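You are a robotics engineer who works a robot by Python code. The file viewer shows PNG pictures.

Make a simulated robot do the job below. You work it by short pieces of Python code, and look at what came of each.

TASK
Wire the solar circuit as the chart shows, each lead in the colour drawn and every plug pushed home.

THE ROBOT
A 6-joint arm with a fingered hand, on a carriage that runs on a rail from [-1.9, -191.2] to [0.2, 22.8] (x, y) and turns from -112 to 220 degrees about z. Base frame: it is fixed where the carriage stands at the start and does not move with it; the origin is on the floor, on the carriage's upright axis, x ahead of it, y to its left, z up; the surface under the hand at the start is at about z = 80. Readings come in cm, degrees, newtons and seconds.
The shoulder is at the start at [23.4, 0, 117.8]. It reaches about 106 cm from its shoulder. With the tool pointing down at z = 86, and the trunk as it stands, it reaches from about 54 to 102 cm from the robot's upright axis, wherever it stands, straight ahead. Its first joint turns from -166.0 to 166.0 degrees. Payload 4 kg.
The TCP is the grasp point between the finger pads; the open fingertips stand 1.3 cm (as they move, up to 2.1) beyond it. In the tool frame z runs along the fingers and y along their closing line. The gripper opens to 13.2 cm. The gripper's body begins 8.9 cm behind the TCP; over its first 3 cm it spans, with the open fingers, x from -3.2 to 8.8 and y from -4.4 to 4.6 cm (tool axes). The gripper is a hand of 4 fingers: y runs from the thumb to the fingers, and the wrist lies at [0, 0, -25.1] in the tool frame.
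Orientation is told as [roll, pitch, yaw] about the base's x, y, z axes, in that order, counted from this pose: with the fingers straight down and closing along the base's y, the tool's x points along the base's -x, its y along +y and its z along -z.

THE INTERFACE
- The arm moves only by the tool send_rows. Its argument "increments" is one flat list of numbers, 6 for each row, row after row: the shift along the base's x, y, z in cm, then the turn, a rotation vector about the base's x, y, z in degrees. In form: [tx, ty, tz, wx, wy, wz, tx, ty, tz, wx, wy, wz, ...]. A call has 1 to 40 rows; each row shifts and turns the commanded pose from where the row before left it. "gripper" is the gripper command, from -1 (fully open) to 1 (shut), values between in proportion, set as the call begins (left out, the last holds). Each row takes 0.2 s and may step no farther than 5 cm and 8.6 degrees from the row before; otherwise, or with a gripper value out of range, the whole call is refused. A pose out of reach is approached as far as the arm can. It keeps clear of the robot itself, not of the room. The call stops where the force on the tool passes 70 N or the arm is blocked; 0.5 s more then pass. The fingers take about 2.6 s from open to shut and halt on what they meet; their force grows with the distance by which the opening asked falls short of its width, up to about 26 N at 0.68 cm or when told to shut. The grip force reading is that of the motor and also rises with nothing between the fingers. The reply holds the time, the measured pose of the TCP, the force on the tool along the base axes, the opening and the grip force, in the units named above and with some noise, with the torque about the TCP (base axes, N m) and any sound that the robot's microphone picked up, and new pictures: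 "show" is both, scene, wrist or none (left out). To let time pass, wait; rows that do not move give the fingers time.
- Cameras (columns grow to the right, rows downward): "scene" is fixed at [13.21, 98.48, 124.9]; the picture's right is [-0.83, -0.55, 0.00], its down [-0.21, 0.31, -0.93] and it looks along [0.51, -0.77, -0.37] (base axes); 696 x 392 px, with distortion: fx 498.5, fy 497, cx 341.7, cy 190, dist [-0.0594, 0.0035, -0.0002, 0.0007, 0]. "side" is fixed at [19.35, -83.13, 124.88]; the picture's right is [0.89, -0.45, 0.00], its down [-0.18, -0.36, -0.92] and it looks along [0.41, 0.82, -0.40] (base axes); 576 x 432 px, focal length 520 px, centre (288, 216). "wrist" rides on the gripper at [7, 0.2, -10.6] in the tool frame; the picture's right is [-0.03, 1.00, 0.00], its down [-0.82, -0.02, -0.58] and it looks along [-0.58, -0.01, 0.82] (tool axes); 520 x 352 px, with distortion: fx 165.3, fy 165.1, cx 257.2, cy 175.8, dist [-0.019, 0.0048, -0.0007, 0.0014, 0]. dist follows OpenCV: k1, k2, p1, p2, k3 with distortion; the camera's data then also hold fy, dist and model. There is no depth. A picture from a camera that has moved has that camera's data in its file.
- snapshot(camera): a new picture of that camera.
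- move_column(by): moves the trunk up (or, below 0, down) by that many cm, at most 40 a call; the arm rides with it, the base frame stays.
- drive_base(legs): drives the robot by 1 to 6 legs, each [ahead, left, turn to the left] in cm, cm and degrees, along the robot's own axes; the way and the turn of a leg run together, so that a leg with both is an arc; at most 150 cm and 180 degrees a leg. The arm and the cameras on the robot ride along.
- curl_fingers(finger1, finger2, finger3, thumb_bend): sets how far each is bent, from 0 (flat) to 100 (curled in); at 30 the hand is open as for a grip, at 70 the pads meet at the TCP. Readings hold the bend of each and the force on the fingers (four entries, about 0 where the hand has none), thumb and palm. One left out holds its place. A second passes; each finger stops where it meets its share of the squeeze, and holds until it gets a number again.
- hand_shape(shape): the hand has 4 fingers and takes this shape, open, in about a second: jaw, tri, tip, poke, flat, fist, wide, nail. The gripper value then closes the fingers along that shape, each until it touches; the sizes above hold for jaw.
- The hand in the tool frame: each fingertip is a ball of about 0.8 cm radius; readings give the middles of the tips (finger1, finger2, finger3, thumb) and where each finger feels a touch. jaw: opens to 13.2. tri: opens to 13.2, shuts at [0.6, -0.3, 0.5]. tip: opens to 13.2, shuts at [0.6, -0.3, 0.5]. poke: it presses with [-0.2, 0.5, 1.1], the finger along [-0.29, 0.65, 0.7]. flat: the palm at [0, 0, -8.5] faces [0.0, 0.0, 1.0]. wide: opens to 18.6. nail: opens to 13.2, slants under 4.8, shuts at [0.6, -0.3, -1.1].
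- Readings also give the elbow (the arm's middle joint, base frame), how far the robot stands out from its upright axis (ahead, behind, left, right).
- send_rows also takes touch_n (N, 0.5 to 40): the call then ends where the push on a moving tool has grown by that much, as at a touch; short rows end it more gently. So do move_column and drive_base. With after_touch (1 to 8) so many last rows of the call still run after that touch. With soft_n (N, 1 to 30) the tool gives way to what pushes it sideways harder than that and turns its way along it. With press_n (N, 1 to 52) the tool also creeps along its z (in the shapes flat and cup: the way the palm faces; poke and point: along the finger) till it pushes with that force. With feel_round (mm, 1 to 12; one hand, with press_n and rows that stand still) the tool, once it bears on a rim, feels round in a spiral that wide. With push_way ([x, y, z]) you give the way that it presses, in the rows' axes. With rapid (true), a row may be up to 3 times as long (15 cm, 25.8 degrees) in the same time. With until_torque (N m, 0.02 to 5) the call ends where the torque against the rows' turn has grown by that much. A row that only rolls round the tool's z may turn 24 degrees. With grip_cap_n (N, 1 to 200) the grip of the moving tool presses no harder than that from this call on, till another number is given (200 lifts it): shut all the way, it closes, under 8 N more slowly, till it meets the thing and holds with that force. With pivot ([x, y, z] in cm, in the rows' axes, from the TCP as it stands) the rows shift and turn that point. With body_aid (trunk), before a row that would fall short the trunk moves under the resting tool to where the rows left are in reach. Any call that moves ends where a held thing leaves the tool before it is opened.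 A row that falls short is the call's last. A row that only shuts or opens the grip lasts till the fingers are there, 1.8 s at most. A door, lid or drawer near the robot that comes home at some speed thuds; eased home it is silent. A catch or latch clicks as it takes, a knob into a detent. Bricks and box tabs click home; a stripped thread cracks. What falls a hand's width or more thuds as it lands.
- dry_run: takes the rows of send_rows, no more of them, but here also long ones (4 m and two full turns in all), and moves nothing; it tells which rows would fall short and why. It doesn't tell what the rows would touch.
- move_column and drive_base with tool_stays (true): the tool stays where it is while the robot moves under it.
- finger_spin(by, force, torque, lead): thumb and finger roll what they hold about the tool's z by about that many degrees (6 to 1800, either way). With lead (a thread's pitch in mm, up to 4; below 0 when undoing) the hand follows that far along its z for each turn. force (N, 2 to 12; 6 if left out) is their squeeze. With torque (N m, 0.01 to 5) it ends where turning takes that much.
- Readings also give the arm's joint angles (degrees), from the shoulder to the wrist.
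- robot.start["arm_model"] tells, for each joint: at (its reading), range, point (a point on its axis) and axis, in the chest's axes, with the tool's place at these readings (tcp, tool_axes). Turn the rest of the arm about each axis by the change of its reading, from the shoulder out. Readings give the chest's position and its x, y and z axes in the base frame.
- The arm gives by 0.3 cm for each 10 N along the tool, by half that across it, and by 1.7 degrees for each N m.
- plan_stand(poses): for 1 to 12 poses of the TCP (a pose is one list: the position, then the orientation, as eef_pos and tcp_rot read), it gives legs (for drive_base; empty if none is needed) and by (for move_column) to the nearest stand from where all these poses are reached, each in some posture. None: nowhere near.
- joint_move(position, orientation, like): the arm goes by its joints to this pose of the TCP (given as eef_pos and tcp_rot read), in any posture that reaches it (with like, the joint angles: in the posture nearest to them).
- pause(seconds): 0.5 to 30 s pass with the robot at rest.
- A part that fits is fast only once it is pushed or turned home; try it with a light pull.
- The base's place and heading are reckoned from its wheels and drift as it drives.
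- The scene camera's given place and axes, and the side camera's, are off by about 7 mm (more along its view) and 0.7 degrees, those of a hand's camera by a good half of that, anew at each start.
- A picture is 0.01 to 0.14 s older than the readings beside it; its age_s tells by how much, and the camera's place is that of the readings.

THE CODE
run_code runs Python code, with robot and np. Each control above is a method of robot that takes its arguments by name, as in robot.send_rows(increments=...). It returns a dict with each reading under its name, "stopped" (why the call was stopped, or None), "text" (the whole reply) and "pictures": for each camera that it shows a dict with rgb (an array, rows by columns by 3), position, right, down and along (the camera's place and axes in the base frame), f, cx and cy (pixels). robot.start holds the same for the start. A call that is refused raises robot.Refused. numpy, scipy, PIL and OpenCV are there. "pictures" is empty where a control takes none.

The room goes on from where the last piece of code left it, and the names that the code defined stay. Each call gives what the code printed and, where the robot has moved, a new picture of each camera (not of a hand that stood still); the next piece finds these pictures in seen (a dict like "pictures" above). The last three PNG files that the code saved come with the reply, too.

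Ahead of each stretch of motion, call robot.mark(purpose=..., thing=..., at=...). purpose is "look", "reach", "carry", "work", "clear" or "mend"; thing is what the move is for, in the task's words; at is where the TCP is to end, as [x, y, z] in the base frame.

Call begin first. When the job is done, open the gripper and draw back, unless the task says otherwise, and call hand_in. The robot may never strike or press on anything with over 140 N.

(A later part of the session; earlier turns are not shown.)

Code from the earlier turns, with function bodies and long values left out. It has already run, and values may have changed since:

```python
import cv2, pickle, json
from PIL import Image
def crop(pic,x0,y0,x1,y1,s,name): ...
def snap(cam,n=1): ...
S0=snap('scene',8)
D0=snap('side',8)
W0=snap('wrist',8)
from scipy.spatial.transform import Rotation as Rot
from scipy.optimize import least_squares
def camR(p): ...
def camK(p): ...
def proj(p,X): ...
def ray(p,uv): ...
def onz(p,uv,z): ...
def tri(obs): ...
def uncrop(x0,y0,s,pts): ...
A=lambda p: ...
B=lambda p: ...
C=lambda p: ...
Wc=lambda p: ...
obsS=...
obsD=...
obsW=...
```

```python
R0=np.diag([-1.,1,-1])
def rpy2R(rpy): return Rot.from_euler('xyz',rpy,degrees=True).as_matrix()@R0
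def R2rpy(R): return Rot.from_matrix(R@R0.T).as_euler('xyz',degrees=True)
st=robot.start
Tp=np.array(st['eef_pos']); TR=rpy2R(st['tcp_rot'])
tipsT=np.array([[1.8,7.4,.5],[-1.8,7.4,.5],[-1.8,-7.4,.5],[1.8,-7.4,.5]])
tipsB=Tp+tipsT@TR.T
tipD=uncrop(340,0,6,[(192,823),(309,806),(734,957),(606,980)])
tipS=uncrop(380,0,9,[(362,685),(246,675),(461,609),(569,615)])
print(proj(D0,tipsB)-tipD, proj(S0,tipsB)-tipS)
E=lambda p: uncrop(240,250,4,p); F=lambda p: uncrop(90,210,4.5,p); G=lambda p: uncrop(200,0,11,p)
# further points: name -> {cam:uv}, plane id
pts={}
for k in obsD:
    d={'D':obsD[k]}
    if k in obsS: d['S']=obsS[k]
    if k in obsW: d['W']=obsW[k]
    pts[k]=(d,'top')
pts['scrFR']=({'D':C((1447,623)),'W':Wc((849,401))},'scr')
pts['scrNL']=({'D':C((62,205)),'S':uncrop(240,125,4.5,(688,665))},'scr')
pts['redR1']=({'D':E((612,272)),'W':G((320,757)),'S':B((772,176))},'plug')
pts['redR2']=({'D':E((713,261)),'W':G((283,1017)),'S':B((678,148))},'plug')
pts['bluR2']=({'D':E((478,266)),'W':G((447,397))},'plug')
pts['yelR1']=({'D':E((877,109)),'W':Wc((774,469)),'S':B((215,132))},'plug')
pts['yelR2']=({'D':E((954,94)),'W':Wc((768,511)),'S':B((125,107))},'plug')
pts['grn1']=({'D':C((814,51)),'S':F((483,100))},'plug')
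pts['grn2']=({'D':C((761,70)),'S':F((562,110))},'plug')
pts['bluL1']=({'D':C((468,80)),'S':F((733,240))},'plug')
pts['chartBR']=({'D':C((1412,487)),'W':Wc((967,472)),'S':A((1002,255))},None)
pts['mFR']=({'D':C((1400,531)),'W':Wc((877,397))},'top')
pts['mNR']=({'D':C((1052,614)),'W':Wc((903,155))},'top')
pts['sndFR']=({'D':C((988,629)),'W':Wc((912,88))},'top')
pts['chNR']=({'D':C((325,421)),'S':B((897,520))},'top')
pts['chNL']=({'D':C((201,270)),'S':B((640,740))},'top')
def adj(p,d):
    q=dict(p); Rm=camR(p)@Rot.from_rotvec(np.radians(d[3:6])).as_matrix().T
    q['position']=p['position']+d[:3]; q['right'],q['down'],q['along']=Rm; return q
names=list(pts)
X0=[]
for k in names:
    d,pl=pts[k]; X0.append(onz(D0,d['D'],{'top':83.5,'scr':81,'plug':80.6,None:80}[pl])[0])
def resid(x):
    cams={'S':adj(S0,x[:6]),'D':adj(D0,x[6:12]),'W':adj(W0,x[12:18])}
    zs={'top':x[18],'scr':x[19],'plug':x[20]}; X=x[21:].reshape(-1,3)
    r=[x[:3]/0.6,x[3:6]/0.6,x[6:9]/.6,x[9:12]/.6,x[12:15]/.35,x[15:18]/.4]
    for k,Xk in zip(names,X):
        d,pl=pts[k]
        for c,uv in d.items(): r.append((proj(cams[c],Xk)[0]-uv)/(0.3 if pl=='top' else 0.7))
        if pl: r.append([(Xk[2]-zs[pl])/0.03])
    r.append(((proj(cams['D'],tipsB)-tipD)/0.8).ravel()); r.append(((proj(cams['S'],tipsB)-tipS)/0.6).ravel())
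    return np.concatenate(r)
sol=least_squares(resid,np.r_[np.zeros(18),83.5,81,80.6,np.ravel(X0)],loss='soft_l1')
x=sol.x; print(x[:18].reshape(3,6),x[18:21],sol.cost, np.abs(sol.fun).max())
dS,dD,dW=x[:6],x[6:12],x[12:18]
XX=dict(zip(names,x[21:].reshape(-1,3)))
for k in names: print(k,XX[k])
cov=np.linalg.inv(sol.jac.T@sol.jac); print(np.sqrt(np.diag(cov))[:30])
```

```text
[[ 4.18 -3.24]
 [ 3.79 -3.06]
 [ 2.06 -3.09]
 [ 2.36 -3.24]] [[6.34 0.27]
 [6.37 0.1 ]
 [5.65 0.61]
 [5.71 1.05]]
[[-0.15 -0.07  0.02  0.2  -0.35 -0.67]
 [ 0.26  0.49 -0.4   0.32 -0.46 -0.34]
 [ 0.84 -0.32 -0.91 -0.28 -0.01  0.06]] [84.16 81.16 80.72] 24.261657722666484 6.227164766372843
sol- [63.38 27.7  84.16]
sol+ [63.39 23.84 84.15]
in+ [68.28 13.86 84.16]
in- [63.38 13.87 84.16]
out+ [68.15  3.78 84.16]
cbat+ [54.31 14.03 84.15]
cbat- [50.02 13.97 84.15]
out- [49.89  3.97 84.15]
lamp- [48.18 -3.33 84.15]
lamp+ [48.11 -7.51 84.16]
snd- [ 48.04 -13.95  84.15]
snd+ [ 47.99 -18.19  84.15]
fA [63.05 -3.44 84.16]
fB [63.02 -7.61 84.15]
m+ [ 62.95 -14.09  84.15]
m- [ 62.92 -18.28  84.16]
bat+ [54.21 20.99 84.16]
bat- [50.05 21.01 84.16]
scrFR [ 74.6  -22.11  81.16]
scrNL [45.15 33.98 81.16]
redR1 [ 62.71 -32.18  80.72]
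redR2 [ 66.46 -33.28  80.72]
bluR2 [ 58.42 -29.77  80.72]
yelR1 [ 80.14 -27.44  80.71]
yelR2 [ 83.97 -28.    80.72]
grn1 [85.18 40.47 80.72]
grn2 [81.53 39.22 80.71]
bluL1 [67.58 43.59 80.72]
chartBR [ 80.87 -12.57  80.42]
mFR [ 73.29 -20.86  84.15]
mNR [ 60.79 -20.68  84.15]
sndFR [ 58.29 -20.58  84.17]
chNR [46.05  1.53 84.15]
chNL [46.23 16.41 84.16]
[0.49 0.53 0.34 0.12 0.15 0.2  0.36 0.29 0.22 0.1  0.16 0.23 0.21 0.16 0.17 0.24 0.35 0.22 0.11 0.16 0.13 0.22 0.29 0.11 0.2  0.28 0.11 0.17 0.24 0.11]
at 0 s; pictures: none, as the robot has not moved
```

```python
cams={'S':adj(S0,dS),'D':adj(D0,dD),'W':adj(W0,dW)}
for k in names:
    d,pl=pts[k]
    e={c:(proj(cams[c],XX[k])[0]-uv) for c,uv in d.items()}
    if max(np.abs(v).max() for v in e.values())>0.5: print(k,e)
print(proj(cams['D'],tipsB)-tipD, proj(cams['S'],tipsB)-tipS)
def topview(p,z,x0,x1,y0,y1,s,grid=5):
    # image: up=+x, left=+y
    H=int((x1-x0)*s);Wd=int((y1-y0)*s)
    yy,xx=np.meshgrid(y1-(np.arange(Wd)+.5)/s,x1-(np.arange(H)+.5)/s)
    Pn=np.c_[xx.ravel(),yy.ravel(),np.full(xx.size,z)]
    uv=proj(p,Pn).reshape(H,Wd,2).astype(np.float32)
    dep=((Pn-p['position'])@camR(p)[2]).reshape(H,Wd); uv[dep<1]=-100
    im=cv2.remap(p['rgb'],uv[...,0],uv[...,1],cv2.INTER_CUBIC)
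    if grid:
        ov=im.copy()
        for gx in np.arange(np.ceil(x0/grid)*grid,x1,grid):
            v=int((x1-gx)*s); cv2.line(ov,(0,v),(Wd,v),(0,255,255),1); cv2.putText(im,f'{gx:g}',(2,v-2),0,0.45,(255,255,0),1); cv2.putText(ov,f'{gx:g}',(2,v-2),0,0.45,(255,255,0),1)
        for gy in np.arange(np.ceil(y0/grid)*grid,y1,grid):
            u=int((y1-gy)*s); cv2.line(ov,(u,0),(u,H),(0,255,255),1); cv2.putText(im,f'{gy:g}',(u+2,12),0,0.45,(255,255,0),1); cv2.putText(ov,f'{gy:g}',(u+2,12),0,0.45,(255,255,0),1)
        im=cv2.addWeighted(im,0.75,ov,0.25,0)
    return im
def save(im,n): Image.fromarray(np.ascontiguousarray(im)).save(n)
save(topview(cams['S'],80.4,35,110,-20,85,13),'a.png')
save(topview(cams['D'],80.4,35,110,-70,35,13),'b.png')
```

```text
redR2 {'D': array([-0.01,  0.11]), 'W': array([-0.06, -0.19]), 'S': array([-0.55,  0.05])}
bluR2 {'D': array([0.19, 0.52]), 'W': array([ 0.39, -0.06])}
chartBR {'D': array([-0.28, -0.38]), 'W': array([-0.83, -0.17]), 'S': array([-0.36,  0.11])}
sndFR {'D': array([-1.87,  0.19]), 'W': array([-0.07,  0.24])}
[[ 1.   -0.07]
 [ 0.67  0.19]
 [-0.58  0.2 ]
 [-0.33 -0.02]] [[ 0.29 -0.18]
 [ 0.35 -0.23]
 [-0.44  0.08]
 [-0.41  0.4 ]]
at 0 s; pictures: a.png, b.png
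```

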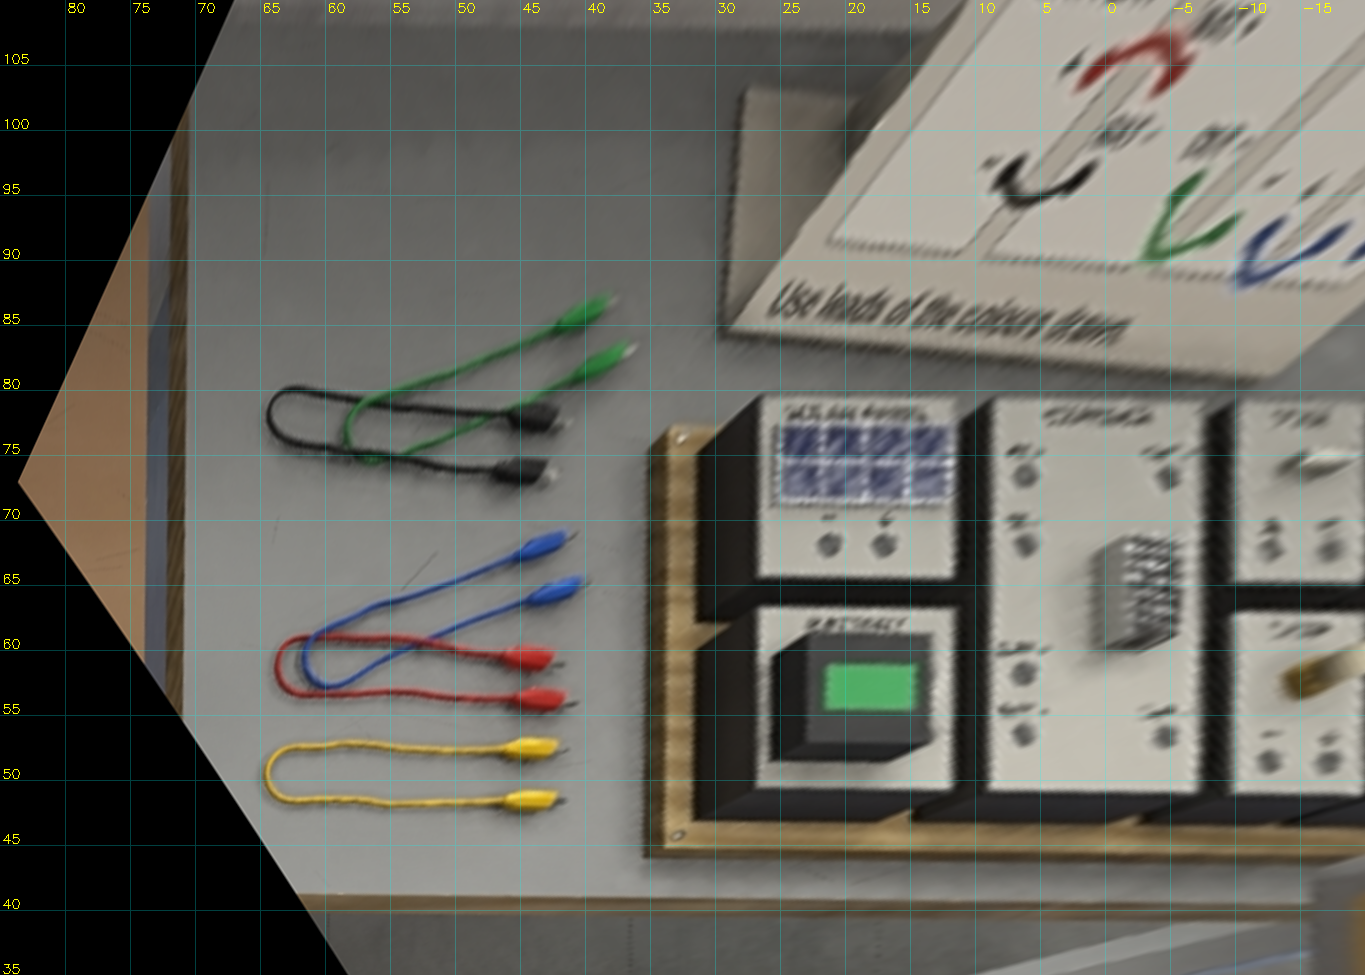

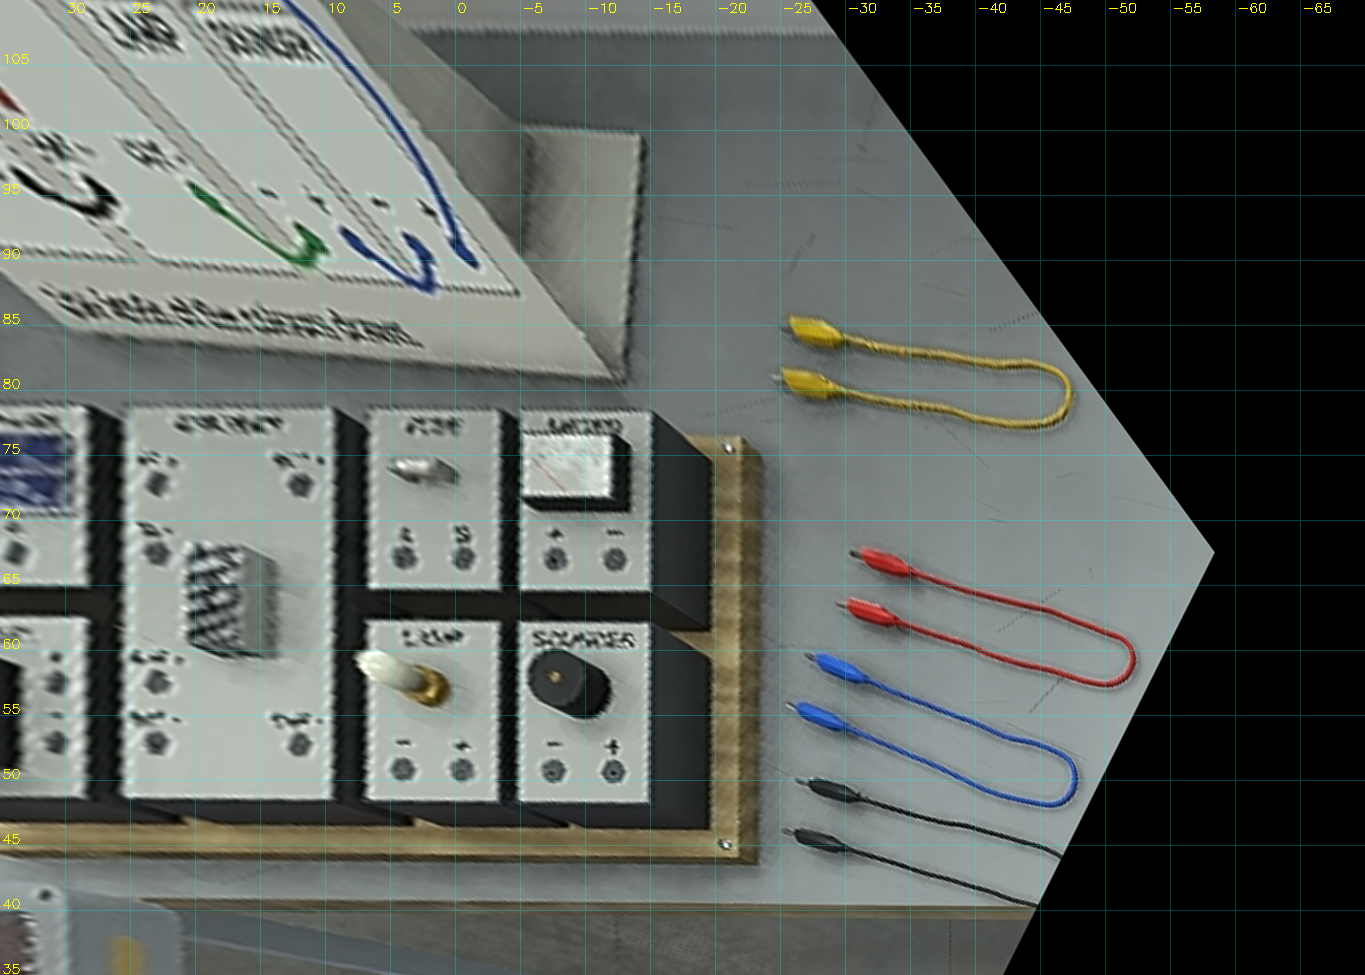

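```python
robot.mark(purpose='reach',thing='plug of a lead',at=[67.85,-26.99,105.11])
r=robot.hand_shape(shape='tip')
print(r['text'])
D1=snap('side',2); S1=snap('scene',2); W1=snap('wrist',2)
crop(D1,340,0,500,200,5,'a.png'); crop(S1,380,0,480,110,8,'b.png'); crop(W1,0,0,520,352,2,'c.png')
```

```text
time: 0.9
eef_pos: [67.86, -26.99, 105.11]
tcp_rot: [0.0, 0.0, 0.1]
contact_force: [1.1, 0.4, -0.5]
torque: [-0.05, 0.0, -0.02]
width: 13.2
grip_force: 0.0
shape: tip
bend: [30.0, 30.0, 30.0, 30.0]
finger forces: [0.1, 0.0, 0.0, 0.0, 0.0, 0.0]
fingertips: [[1.78, 7.34, 0.46], [-1.83, 7.4, 0.51], [-1.78, -7.39, 0.49], [1.86, -7.41, 0.46]]
joint angles: [31.2, 26.5, 0.0, 108.3, 0.0, 45.2, -121.2]
elbow: [42.49, -11.49, 154.03]
trunk travel left (down, up): [-49.3, 13.5]
robot x, y, heading: [-0.08, 0.04, -0.1]
stands out: [74.2, 30.0, 45.9, 214.3]
chest position: [23.29, -0.09, 117.78]
chest axes: [[1.0, 0.0, 0.0], [0.0, 1.0, 0.0], [0.0, 0.0, 1.0]]
at 1 s; pictures: scene, wrist, side, a.png, b.png, c.png
```

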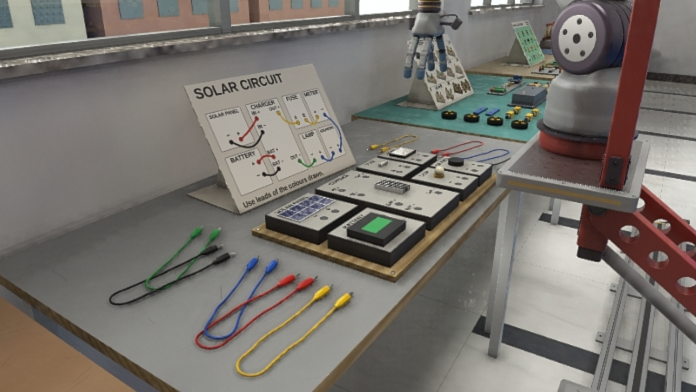

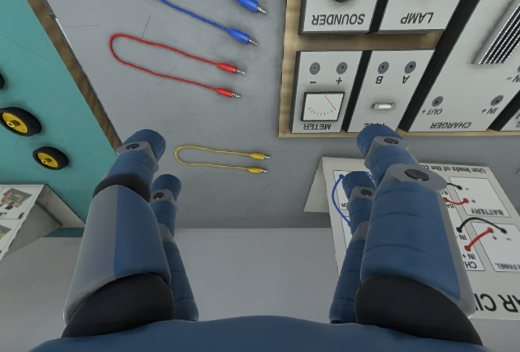

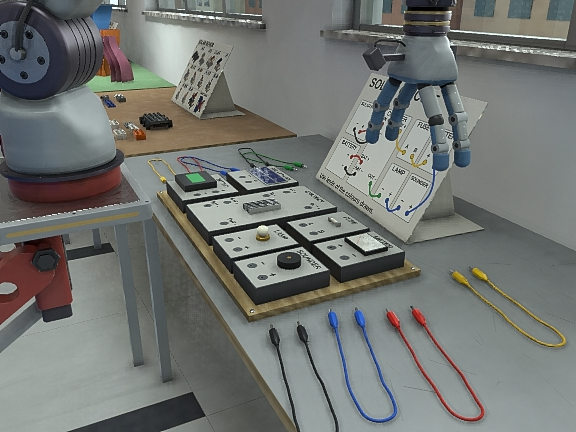

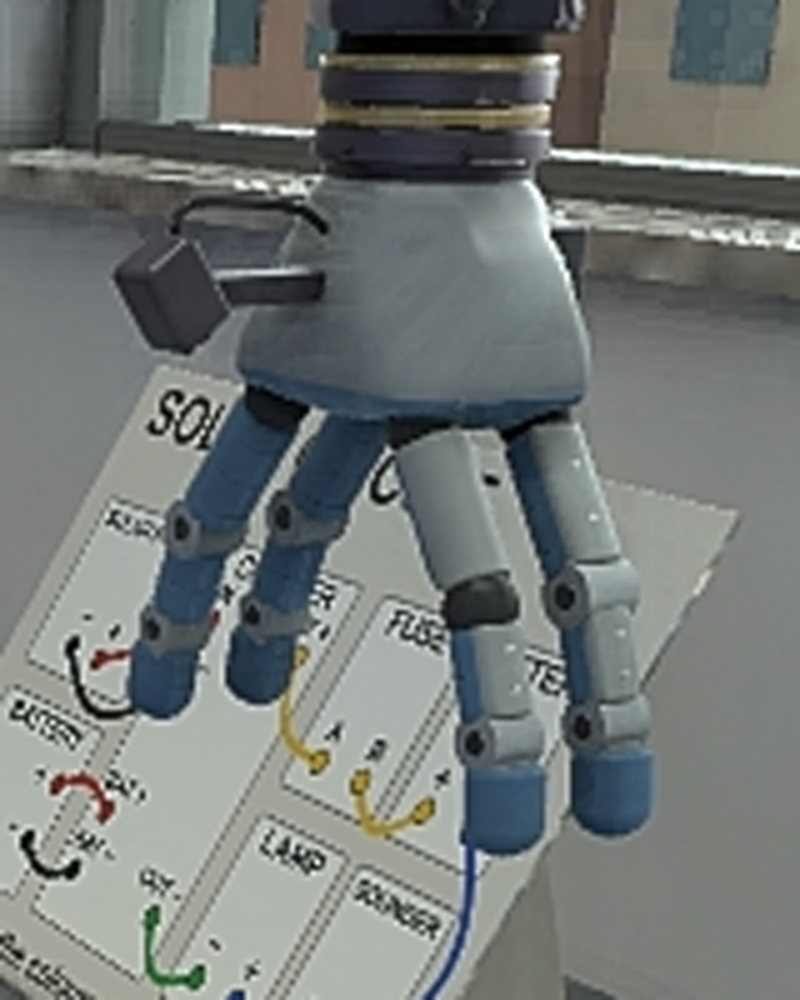

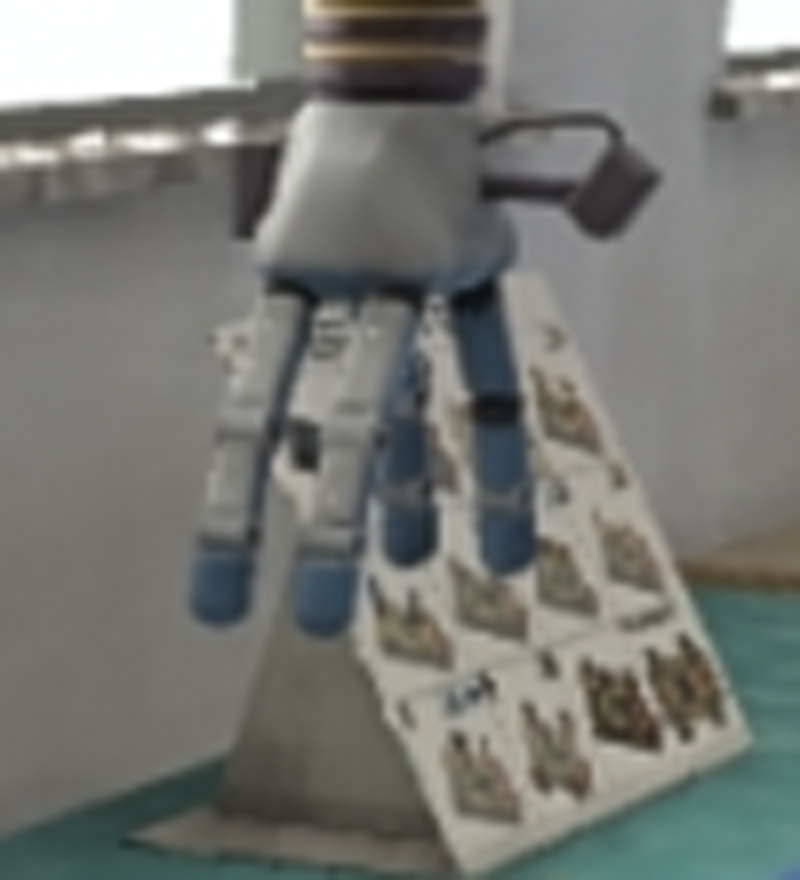

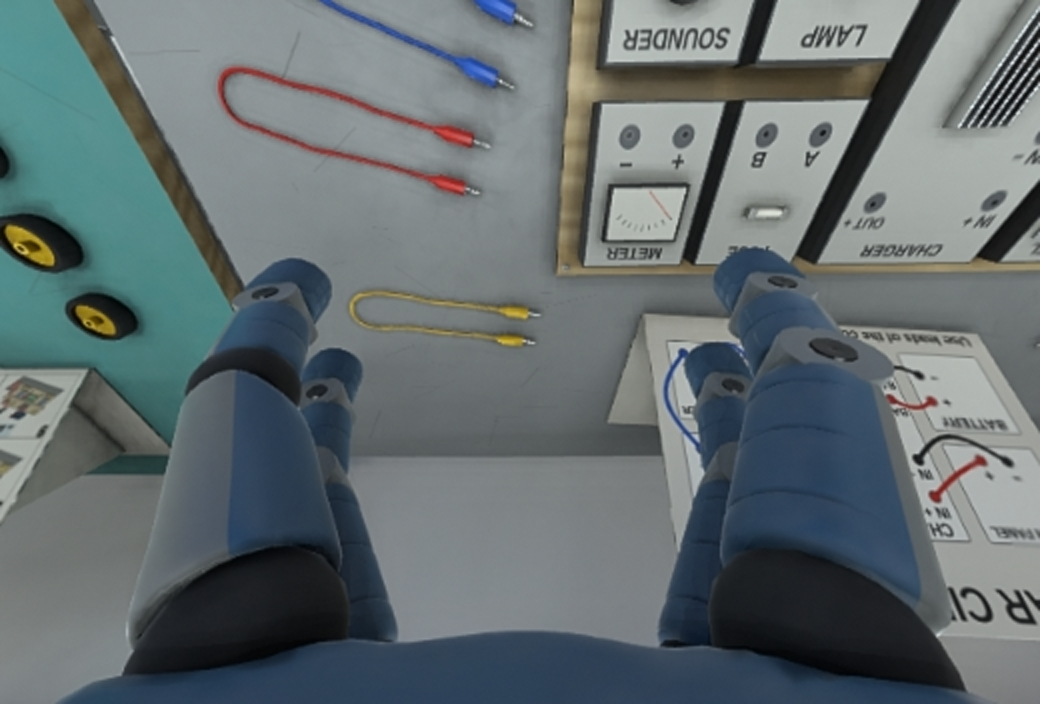

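```python
AM=robot.start['arm_model']; JI=[0,1,3,4,5,6]
q_at=np.array(AM['at'])[JI]; J_pt=np.array(AM['point'])[JI]; J_ax=np.array(AM['axis'])[JI]; J_ax/=np.linalg.norm(J_ax,axis=1,keepdims=True)
J_rng=np.array(AM['range'])[JI]; tcp_at=np.array(AM['tcp']); R_at=np.array(AM['tool_axes']).T
chest=np.array(robot.start['chest position'])
def rodr(ax,a):
    K=np.array([[0,-ax[2],ax[1]],[ax[2],0,-ax[0]],[-ax[1],ax[0],0]]); return np.eye(3)+np.sin(a)*K+(1-np.cos(a))*K@K
def fk(q,full=False,ch=None):
    ch=chest if ch is None else ch
    Rm=np.eye(3);t=np.zeros(3);P=[];Ax=[]
    for i in range(6):
        P.append(Rm@J_pt[i]+t+ch);Ax.append(Rm@J_ax[i])
        Ri=rodr(J_ax[i],np.radians(q[i]-q_at[i])); t=Rm@(J_pt[i]-Ri@J_pt[i])+t; Rm=Rm@Ri
    p=Rm@tcp_at+t+ch; Rr=Rm@R_at
    return (p,Rr,np.array(P),np.array(Ax)) if full else (p,Rr)
def ik(p,Rt,q0,it=30,ch=None):
    q=np.array(q0,float)
    for _ in range(it):
        pp,Rr,P,Ax=fk(q,True,ch)
        e=np.r_[p-pp,20*Rot.from_matrix(Rt@Rr.T).as_rotvec()]
        if np.abs(e).max()<1e-3: return q,True
        J=np.r_[np.cross(Ax,pp-P).T,20*Ax.T]
        dq=np.degrees(np.linalg.solve(J.T@J+0.05*np.eye(6),J.T@e)); m=np.abs(dq).max()
        q+=dq*min(1,20/m)
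    return q,False
for qq in ([0,0,0,0,0,0],):
    p,Rr,P,Ax=fk(qq,True); print(p,Rr,P-chest,Ax,sep='\n')
crop(S0,100,235,235,315,10,'a.png'); crop(S0,185,270,300,360,10,'b.png')
crop(S0,480,60,696,392,3.5,'c.png')
```

```text
[ 23.29  -0.09 222.91]
[[-0. -1. -0.]
 [ 1. -0.  0.]
 [-0. -0.  1.]]
[[  0.     0.   -16.25]
 [  0.     0.     0.  ]
 [  4.    -0.    42.4 ]
 [ -0.     0.    54.43]
 [ -0.    -0.    80.  ]
 [ -0.    -0.    87.  ]]
[[ 0.  0. -1.]
 [ 0.  1.  0.]
 [ 0.  1. -0.]
 [-0.  0.  1.]
 [-0.  1.  0.]
 [-0.  0.  1.]]
at 1 s; pictures: a.png, b.png, c.png
```

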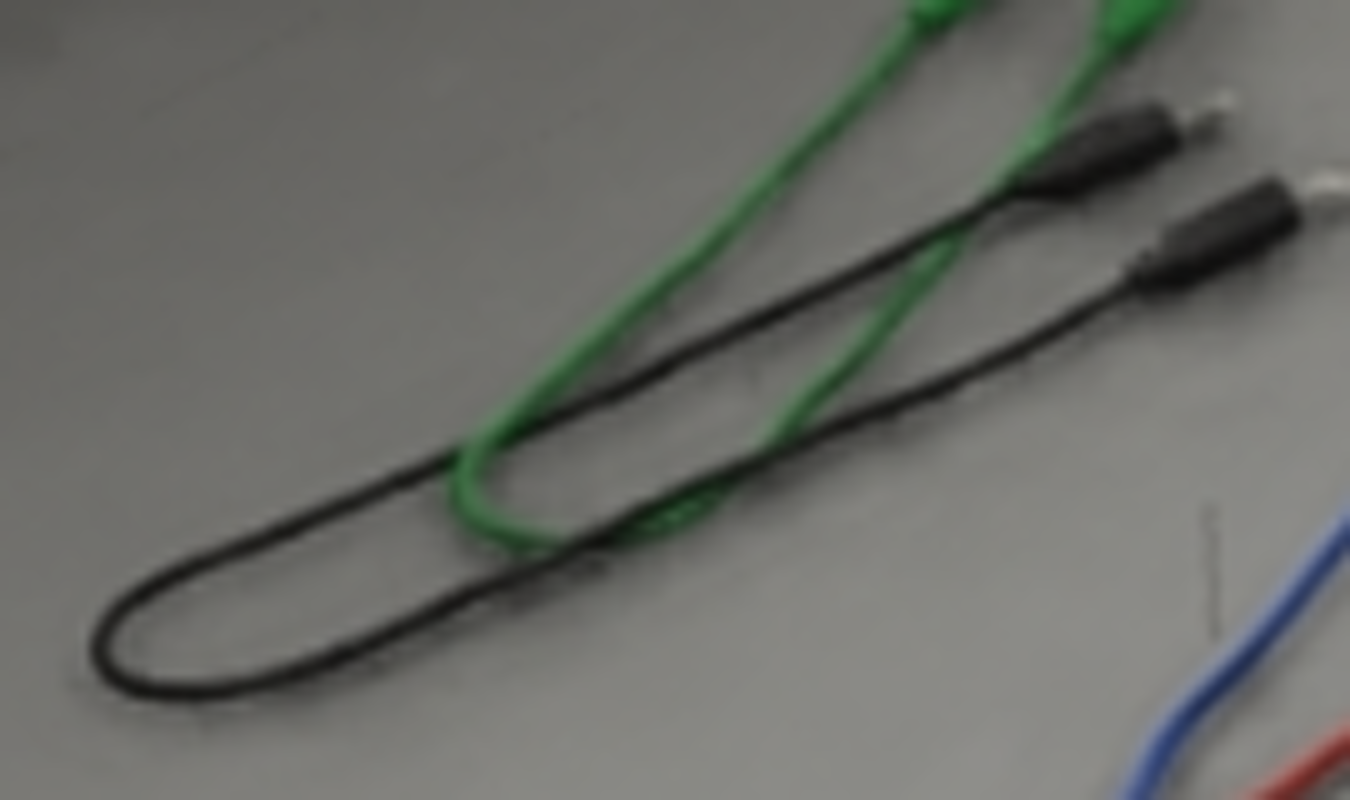

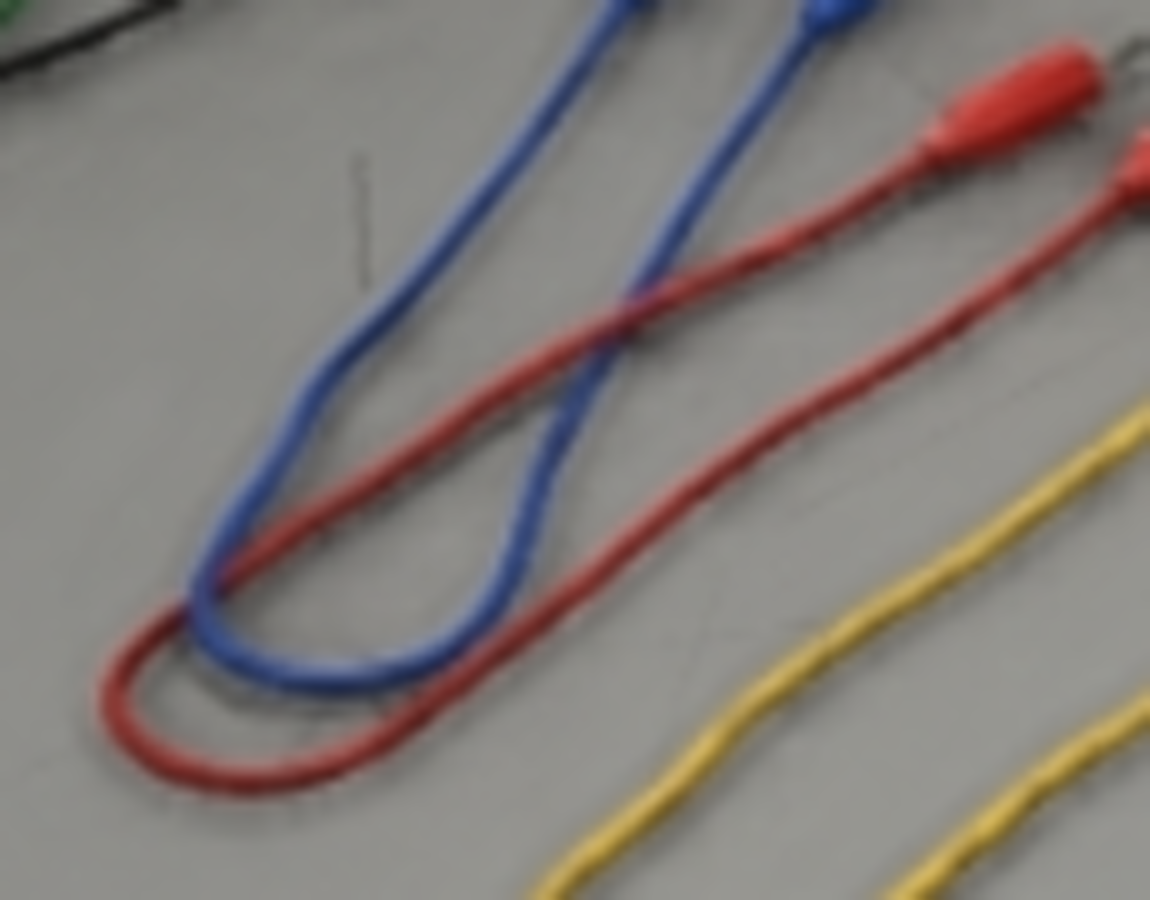

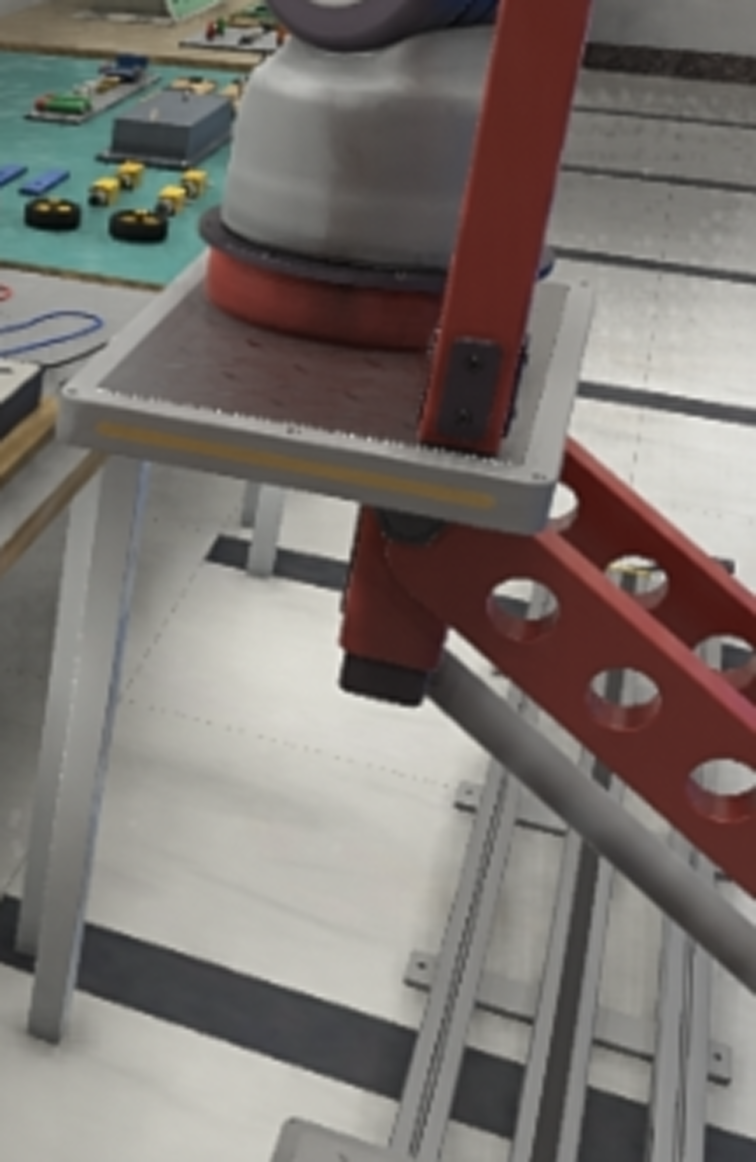

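```python
H=lambda p: uncrop(180,55,6,p); I_=lambda p: uncrop(340,0,6,p)
print('chart TL',tri([(cams['S'],H((27,184))),(cams['D'],I_((189,438)))]))
print('chart TR',tri([(cams['S'],H((795,52))),(cams['D'],I_((885,615)))]))
print('chart BL',onz(cams['S'],H((362,950)),80.3))
for z in (94,95,96,97,98): print(z,onz(cams['S'],uncrop(480,60,3.5,[(62,392),(552,482),(590,284)]),z),onz(cams['D'],[(151,204)],z))
print('lamp top',tri([(cams['S'],B((712,312))),(cams['D'],C((619,415)))]))
print('battery top',tri([(cams['S'],B((410,772))),(cams['D'],C((191,171)))]),tri([(cams['S'],B((100,698))),(cams['D'],C((367,150)))]))
print('sounder',tri([(cams['S'],B((866,214))),(cams['D'],C((764,563)))]))
print('heatsink',onz(cams['D'],[C((548,330)),C((720,297))],84.15),onz(cams['S'],[B((135,480)),B((385,528))],84.15))

def unit(v): v=np.array(v,float); return v/np.linalg.norm(v)
Z=np.array([0,0,1.])
def R_pick(az,al=45):
    # plug lies with its pin toward azimuth az (deg from +x); tool z is al below the horizontal, camera on top
    a=np.array([np.cos(np.radians(az)),np.sin(np.radians(az)),0]); c,s=np.cos(np.radians(al)),np.sin(np.radians(al))
    z=c*a-s*Z; x=s*a+c*Z; return np.c_[x,np.cross(z,x),z]
def R_ins(az,al=45):
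    # plug points down; the wrist lies toward azimuth az
    h=np.array([np.cos(np.radians(az)),np.sin(np.radians(az)),0]); c,s=np.cos(np.radians(al)),np.sin(np.radians(al))
    z=-c*Z-s*h; x=-s*Z+c*h; return np.c_[x,np.cross(z,x),z]
def Rgen(az,pitch):
    # pitch: angle of tool z below the horizontal, measured from azimuth az (45 pick, 90 down, 135 insert)
    return R_pick(az,pitch)
class ST: pass
def upd(r):
    ST.r=r; ST.p=np.array(r['eef_pos']); ST.R=rpy2R(r['tcp_rot']); ST.q=np.array(r['joint angles'])[JI]
    ST.tips=np.array(r['fingertips']); ST.chest=np.array(r['chest position']); return r
upd(r)
ST.cp=ST.p.copy(); ST.cR=ST.R.copy()
def brief(r):
    print('t',r['time'],'stop',r['stopped'],'pos',r['eef_pos'],'rot',r['tcp_rot'],'F',r['contact_force'],'w',r['width'],'g',r['grip_force'],'ff',r['finger forces'],'q',r['joint angles'])
def rows_from(poses,p0,Rr0):
    rows=[];p=p0;Rr=Rr0
    for pp,RR in poses:
        rows.append(np.r_[pp-p,np.degrees(Rot.from_matrix(RR@Rr.T).as_rotvec())]); p=pp;Rr=RR
    return np.array(rows)
for az in (70,):
    q,ok=ik(np.array([58,-32,88.]),R_pick(az),ST.q); print(q,ok)
    for s in ('m-','snd+','m+','snd-','lamp+','out-','out+','cbat-','sol-'):
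        for azz in (90,60,0,-60,-90):
            q2,ok=ik(XX[s]+[0,0,2],R_ins(azz),ik(XX[s]+[0,0,12],Rgen(azz,90),[0,20,110,0,45,90-azz-60])[0]); print(s,azz,q2,ok)
```

```text
chart TL (array([ 99.09,  27.77, 106.41]), [array([0.08, 0.3 ]), array([ 0.06, -0.26])])
chart TR (array([ 95.56, -13.67, 106.37]), [array([-0.01, -0.05]), array([-0.02,  0.07])])
chart BL [[84.86 28.65 80.3 ]]
94 [[ 35.71  11.78  94.  ]
 [ 12.74  11.76  94.  ]
 [ 12.98 -26.41  94.  ]] [[34.83 -5.29 94.  ]]
95 [[ 34.98  14.58  95.  ]
 [ 12.75  14.56  95.  ]
 [ 12.98 -22.37  95.  ]] [[34.33 -7.83 95.  ]]
96 [[ 34.24  17.38  96.  ]
 [ 12.76  17.36  96.  ]
 [ 12.98 -18.33  96.  ]] [[ 33.83 -10.37  96.  ]]
97 [[ 33.51  20.19  97.  ]
 [ 12.77  20.17  97.  ]
 [ 12.98 -14.3   97.  ]] [[ 33.33 -12.9   97.  ]]
98 [[ 32.78  22.99  98.  ]
 [ 12.78  22.97  98.  ]
 [ 12.99 -10.26  98.  ]] [[ 32.83 -15.44  98.  ]]
lamp top (array([53.78, -5.5 , 85.78]), [array([0.19, 0.22]), array([ 0.25, -0.29])])
battery top (array([48.15, 23.5 , 85.7 ]), [array([0.31, 0.34]), array([ 0.27, -0.28])]) (array([55.47, 23.33, 85.51]), [array([0.27, 0.35]), array([ 0.23, -0.29])])
sounder (array([ 53.63, -16.2 ,  85.46]), [array([0.23, 0.27]), array([ 0.36, -0.43])])
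heatsink [[55.85  5.48 84.15]
 [62.79  5.55 84.15]] [[62.75  9.   84.15]
 [56.17  8.55 84.15]]
[ 59.5   55.68  99.99  37.88  62.68 -69.03] True
m- 90 [  0.62  50.77 128.86 -90.24  45.    89.47] True
m- 60 [  3.31  53.56 113.85 -53.7   51.62  75.62] True
m- 0 [ 17.59  60.54  91.21 -12.96  72.32  81.37] True
m- -60 [ 34.69  59.63  93.8   18.79  69.73 101.76] True
m- -90 [ 42.23  56.06 104.81  37.56  59.19 106.42] True
snd+ 90 [   0.78   53.36  150.76 -112.84   50.1   122.18] True
snd+ 60 [  4.62  50.44 137.98 -72.92  41.94 101.41] True
snd+ 0 [ 23.08  52.57 118.07 -20.12  53.71  85.46] True
snd+ -60 [ 44.92  53.07 115.88  12.86  55.73  93.46] True
snd+ -90 [ 55.45  51.7  122.47  31.62  49.89  94.32] True
m+ 90 [ -5.43  50.81 128.51 -83.9   45.07  89.05] True
m+ 60 [ -1.64  53.55 113.89 -49.41  52.44  76.5 ] True
m+ 0 [ 13.7   59.72  93.56 -10.19  71.18  83.54] True
m+ -60 [ 31.19  58.07  98.45  21.84  66.32 102.11] True
m+ -90 [ 38.69  54.62 109.83  41.88  55.76 104.66] True
snd- 90 [  -8.99   53.14  150.29 -104.44   46.16  122.99] True
snd- 60 [ -2.61  50.44 138.02 -65.39  40.93 100.91] True
snd- 0 [ 18.05  52.07 120.53 -16.13  52.08  87.1 ] True
snd- -60 [ 41.01  52.02 120.78  17.01  51.86  92.98] True
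snd- -90 [ 51.96  50.87 128.    37.36  45.89  90.97] True
lamp+ 90 [-22.63  52.14 147.78 -88.69  40.76 118.8 ] True
lamp+ 60 [-13.3   50.38 136.58 -52.44  40.48  97.81] True
lamp+ 0 [  9.88  51.59 123.02  -9.07  50.32  88.8 ] True
lamp+ -60 [ 34.09  50.97 127.14  25.12  46.71  91.14] True
lamp+ -90 [ 45.43  50.38 135.47  49.14  41.    83.75] True
out- 90 [-39.38  50.4  136.92 -57.    40.67  98.68] True
out- 60 [-28.73  50.93 127.52 -30.49  46.33  88.89] True
out- 0 [ -5.23  52.01 120.81   4.68  52.16  90.83] True
out- -60 [ 17.71  50.47 132.58  44.46  42.79  86.98] True
out- -90 [ 27.27  51.05 143.49  77.78  40.02  69.69] True
out+ 90 [-25.76  54.11 111.69 -53.49  52.4   73.81] True
out+ 60 [-19.72  58.28  97.78 -30.38  64.7   73.13] True
out+ 0 [-3.54 62.6  85.52  2.57 76.84 91.92] True
out+ -60 [ 12.09  56.92 102.02  36.99  60.7  107.81] True
out+ -90 [ 17.21  52.88 116.7   63.7   48.89 103.26] True
cbat- 90 [-49.98  51.17 125.74 -38.15  47.4   87.3 ] True
cbat- 60 [-39.59  52.59 117.99 -17.77  53.91  85.95] True
cbat- 0 [-17.54  52.77 117.2   15.14  54.63  93.69] True
cbat- -60 [  2.14  50.39 135.04  62.8   42.31  83.17] True
cbat- -90 [  7.91  52.11 147.63 101.86  45.7   62.14] True
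sol- 90 [-48.66  60.9   90.17 -30.08  68.77  69.95] True
sol- 60 [-41.4   64.92  79.38 -13.26  79.45  79.09] True
sol- 0 [-25.66  63.88  82.09  18.33  76.74 104.41] True
sol- -60 [-14.21  54.45 110.38  61.42  50.79 108.96] True
sol- -90 [-14.03  51.1  126.13 101.29  44.39  93.85] True
at 1 s; pictures: none, as the robot has not moved
```

```python
from scipy.spatial.transform import Slerp
from scipy.ndimage import gaussian_filter1d
def azp(Rr):
    y=Rr[:,1]; az=np.degrees(np.arctan2(y[0],-y[1])); a=np.array([np.cos(np.radians(az)),np.sin(np.radians(az)),0])
    return az,np.degrees(np.arctan2(-Rr[2,2],Rr[:,2]@a))
def make_path(wps,p0=None,Rr0=None,v=3.6,w=7.5,smooth=2.0,acc=3):
    # wps: list of (p,R). returns poses, one per row; v cm/row, w deg/row
    p0=ST.cp if p0 is None else p0; Rr0=ST.cR if Rr0 is None else Rr0
    Ps=[np.array(p0,float)]+[np.array(a[0],float) for a in wps]; Rs=[Rr0]+[a[1] for a in wps]
    s=[0]
    for i in range(1,len(Ps)):
        d=np.linalg.norm(Ps[i]-Ps[i-1])/v; an=np.degrees(Rot.from_matrix(Rs[i]@Rs[i-1].T).magnitude())/w
        s.append(s[-1]+max(d,an,1e-3))
    s=np.array(s); n=max(50,int(s[-1]*20)); u=np.linspace(0,s[-1],n)
    Pd=np.c_[[np.interp(u,s,np.array(Ps)[:,k]) for k in range(3)]].T
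    Q=Slerp(s,Rot.from_matrix(np.array(Rs)))(u).as_quat()
    for i in range(1,n):
        if Q[i]@Q[i-1]<0: Q[i]*=-1
    if len(wps)>1 and smooth>0:
        sg=smooth/v/(u[1]-u[0]); m=n-1
        def sm(A):
            Ae=np.r_[2*A[0]-A[m:0:-1],A,2*A[-1]-A[-2:-m-2:-1]]; return gaussian_filter1d(Ae,sg,axis=0,mode='nearest')[m:m+n]
        Pd=sm(Pd); Q=sm(Q); Q/=np.linalg.norm(Q,axis=1,keepdims=True)
    L=s[-1]; N=max(1,int(np.ceil(L+min(acc-1,L*1.5))))
    while True:
        sp=np.minimum(1,np.minimum(np.arange(1,N+1),np.arange(N,0,-1))/acc)
        if sp.sum()>=L-1e-6: break
        N+=1
    t=np.cumsum(sp)/sp.sum()*L
    Pn=np.c_[[np.interp(t,u,Pd[:,k]) for k in range(3)]].T
    Qn=np.c_[[np.interp(t,u,Q[:,k]) for k in range(4)]].T
    poses=[(Pn[i],Rot.from_quat(Qn[i]).as_matrix()) for i in range(N)]
    poses[-1]=(Ps[-1],Rs[-1]); return poses
def check_joints(poses,q0=None,verbose=True):
    q=ST.q.copy() if q0 is None else np.array(q0,float); Qs=[q.copy()]
    for p,Rr in poses:
        q,ok=ik(p,Rr,q,ch=ST.chest); Qs.append(q.copy())
        if not ok: print('IK fails at',p)
    Qs=np.array(Qs); mar=np.minimum(Qs-J_rng[:,0],J_rng[:,1]-Qs).min(0)
    if verbose: print('rows',len(poses),'q end',Qs[-1],'margin',mar,'max step',np.abs(np.diff(Qs,axis=0)).max(0))
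    return Qs
def send(poses,**kw):
    rows=rows_from(poses,ST.cp,ST.cR); r=None
    for i in range(0,len(rows),40):
        r=robot.send_rows(increments=[float(x) for x in rows[i:i+40].ravel()],**kw); upd(r)
        if r['stopped']:
            ST.cp=ST.p.copy(); ST.cR=ST.R.copy(); break
    else:
        ST.cp,ST.cR=poses[-1][0].copy(),poses[-1][1].copy()
    brief(r); print('   err',ST.p-poses[-1][0],np.degrees(Rot.from_matrix(ST.R@poses[-1][1].T).as_rotvec()))
    return r
def dry(poses):
    rows=rows_from(poses,ST.cp,ST.cR)
    if len(rows)>40:
        k=int(np.ceil(len(poses)/40)); pp=poses[::-1][::k][::-1]; rows=rows_from(pp,ST.cp,ST.cR)
    r=robot.dry_run(increments=[float(x) for x in rows.ravel()]); print('dry:',r['text']); return r
def gval(w): return float(1-2*w/13.2)
print(azp(ST.R),azp(Rgen(70,45)),azp(Rgen(70,135)))
tgt=np.array([57.6,-32.0,90.0])
poses=make_path([(tgt,R_pick(70))]); check_joints(poses); dry(poses)
robot.mark(purpose='reach',thing='first plug of the right blue lead',at=list(tgt))
r=send(poses,gripper=gval(2.6)); print(r['text'])
```

```text
(np.float64(-179.9), np.float64(90.0)) (np.float64(70.0), np.float64(45.0)) (np.float64(70.0), np.float64(135.0))
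rows 18 q end [ 59.85  53.23 101.18  37.24  63.77 -68.31] margin [104.15  64.77  38.7  126.76  50.98  50.8 ] max step [1.97 1.81 1.21 2.61 2.31 3.67]
dry: every row is in reach
fingertips at the last pose, as now bent (base frame): [[65.2, -32.9, 91.0], [64.3, -35.3, 88.5], [50.4, -30.2, 88.5], [51.3, -27.8, 91.0]]
t 5.0 stop None pos [57.67, -32.01, 90.06] rot [0.1, 45.1, -109.8] F [-0.3, 0.9, 0.2] w 2.49 g 0.0 ff [0.1, 0.1, 0.0, 0.0, 0.0, 0.0] q [60.0, 53.3, 0.0, 101.0, 37.1, 64.0, -68.5]
   err [ 0.07 -0.01  0.06] [ 0.07 -0.1   0.13]
time: 5.0
eef_pos: [57.67, -32.01, 90.06]
tcp_rot: [0.1, 45.1, -109.8]
contact_force: [-0.3, 0.9, 0.2]
torque: [-0.03, -0.01, -0.04]
width: 2.49
grip_force: 0.0
shape: tip
bend: [62.0, 62.0, 62.0, 63.0]
finger forces: [0.1, 0.1, 0.0, 0.0, 0.0, 0.0]
fingertips: [[1.8, 2.05, 0.6], [-1.85, 2.11, 0.57], [-1.86, -2.05, 0.6], [1.77, -2.17, 0.55]]
joint angles: [60.0, 53.3, 0.0, 101.0, 37.1, 64.0, -68.5]
elbow: [41.77, -31.37, 139.68]
joints allow a turn about the tool's z of: [240.0, -100.0]
trunk travel left (down, up): [-49.3, 13.5]
robot x, y, heading: [-0.08, 0.04, -0.1]
stands out: [63.0, 30.0, 45.9, 214.3]
chest position: [23.29, -0.1, 117.78]
chest axes: [[1.0, 0.0, 0.0], [0.0, 1.0, 0.0001], [0.0, -0.0001, 1.0]]
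at 5 s; pictures: scene, wrist, side
```

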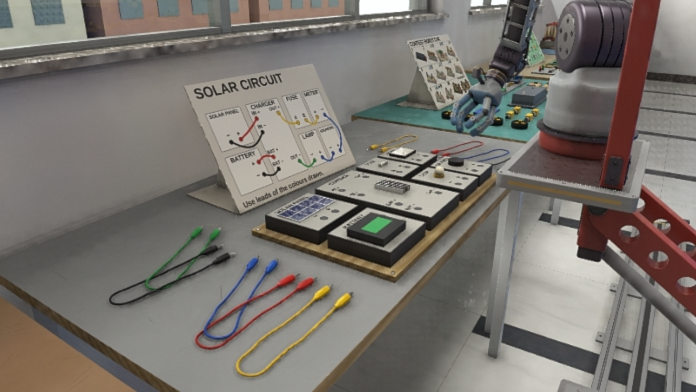

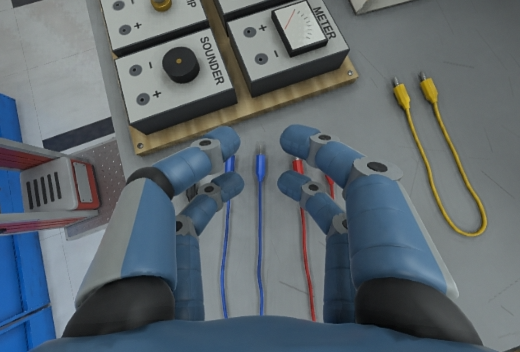

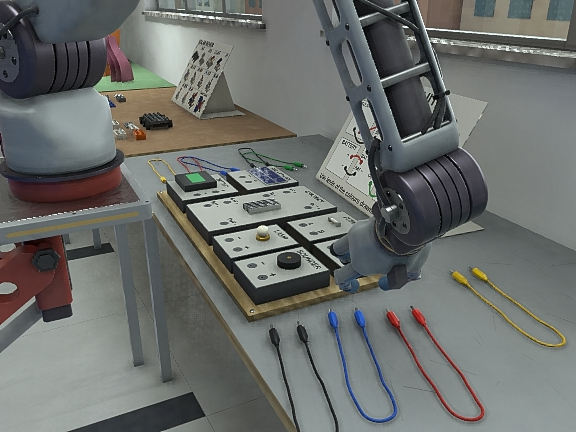

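```python
W2=snap('wrist',4); W2['T']=(ST.p.copy(),ST.R.copy()); D2=snap('side',3); S2=snap('scene',3)
crop(W2,100,0,400,230,5,'a.png')
robot.mark(purpose='reach',thing='first plug of the right blue lead',at=[57.4,-32.5,88.5])
r=upd(robot.hand_shape(shape='nail')); print(r['fingertips'])
poses=make_path([(np.array([57.4,-32.5,88.5]),R_pick(70,32))],w=1.3,v=1)
check_joints(poses)
r=send(poses,gripper=gval(2.4)); print(r['text'])
```

```text
[[1.77, 7.29, 0.64], [-1.86, 7.26, 0.54], [-1.81, -7.27, 0.62], [1.78, -7.27, 0.61]]
rows 12 q end [ 62.91  61.99  92.9   39.71  76.43 -71.35] margin [101.09  56.01  46.   124.29  38.57 100.65] max step [0.34 0.9  0.86 0.27 1.27 0.38]
t 8.7 stop None pos [57.43, -32.59, 88.62] rot [-0.1, 57.9, -110.3] F [-1.2, 0.2, -0.1] w 2.36 g 0.1 ff [0.0, 0.0, 0.0, 0.0, 0.0, 0.0] q [63.0, 61.8, 0.0, 93.0, 39.6, 76.5, -71.2]
   err [ 0.03 -0.09  0.12] [-0.08  0.08 -0.22]
time: 8.7
eef_pos: [57.43, -32.59, 88.62]
tcp_rot: [-0.1, 57.9, -110.3]
contact_force: [-1.2, 0.2, -0.1]
torque: [0.0, 0.03, 0.01]
width: 2.36
grip_force: 0.1
shape: nail
bend: [69.0, 69.0, 69.0, 52.0]
finger forces: [0.0, 0.0, 0.0, 0.0, 0.0, 0.0]
fingertips: [[1.73, 1.9, -1.14], [-1.79, 1.89, -1.02], [-1.74, -1.93, -1.09], [1.82, -2.07, -1.09]]
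joint angles: [63.0, 61.8, 0.0, 93.0, 39.6, 76.5, -71.2]
elbow: [41.48, -35.06, 134.22]
joints allow a turn about the tool's z of: [240.0, -100.0]
trunk travel left (down, up): [-49.3, 13.5]
robot x, y, heading: [-0.08, 0.04, -0.1]
stands out: [63.3, 30.0, 45.9, 214.3]
chest position: [23.29, -0.09, 117.78]
chest axes: [[1.0, 0.0, 0.0], [0.0, 1.0, 0.0], [0.0, 0.0, 1.0]]
at 9 s; pictures: scene, wrist, side, a.png
```

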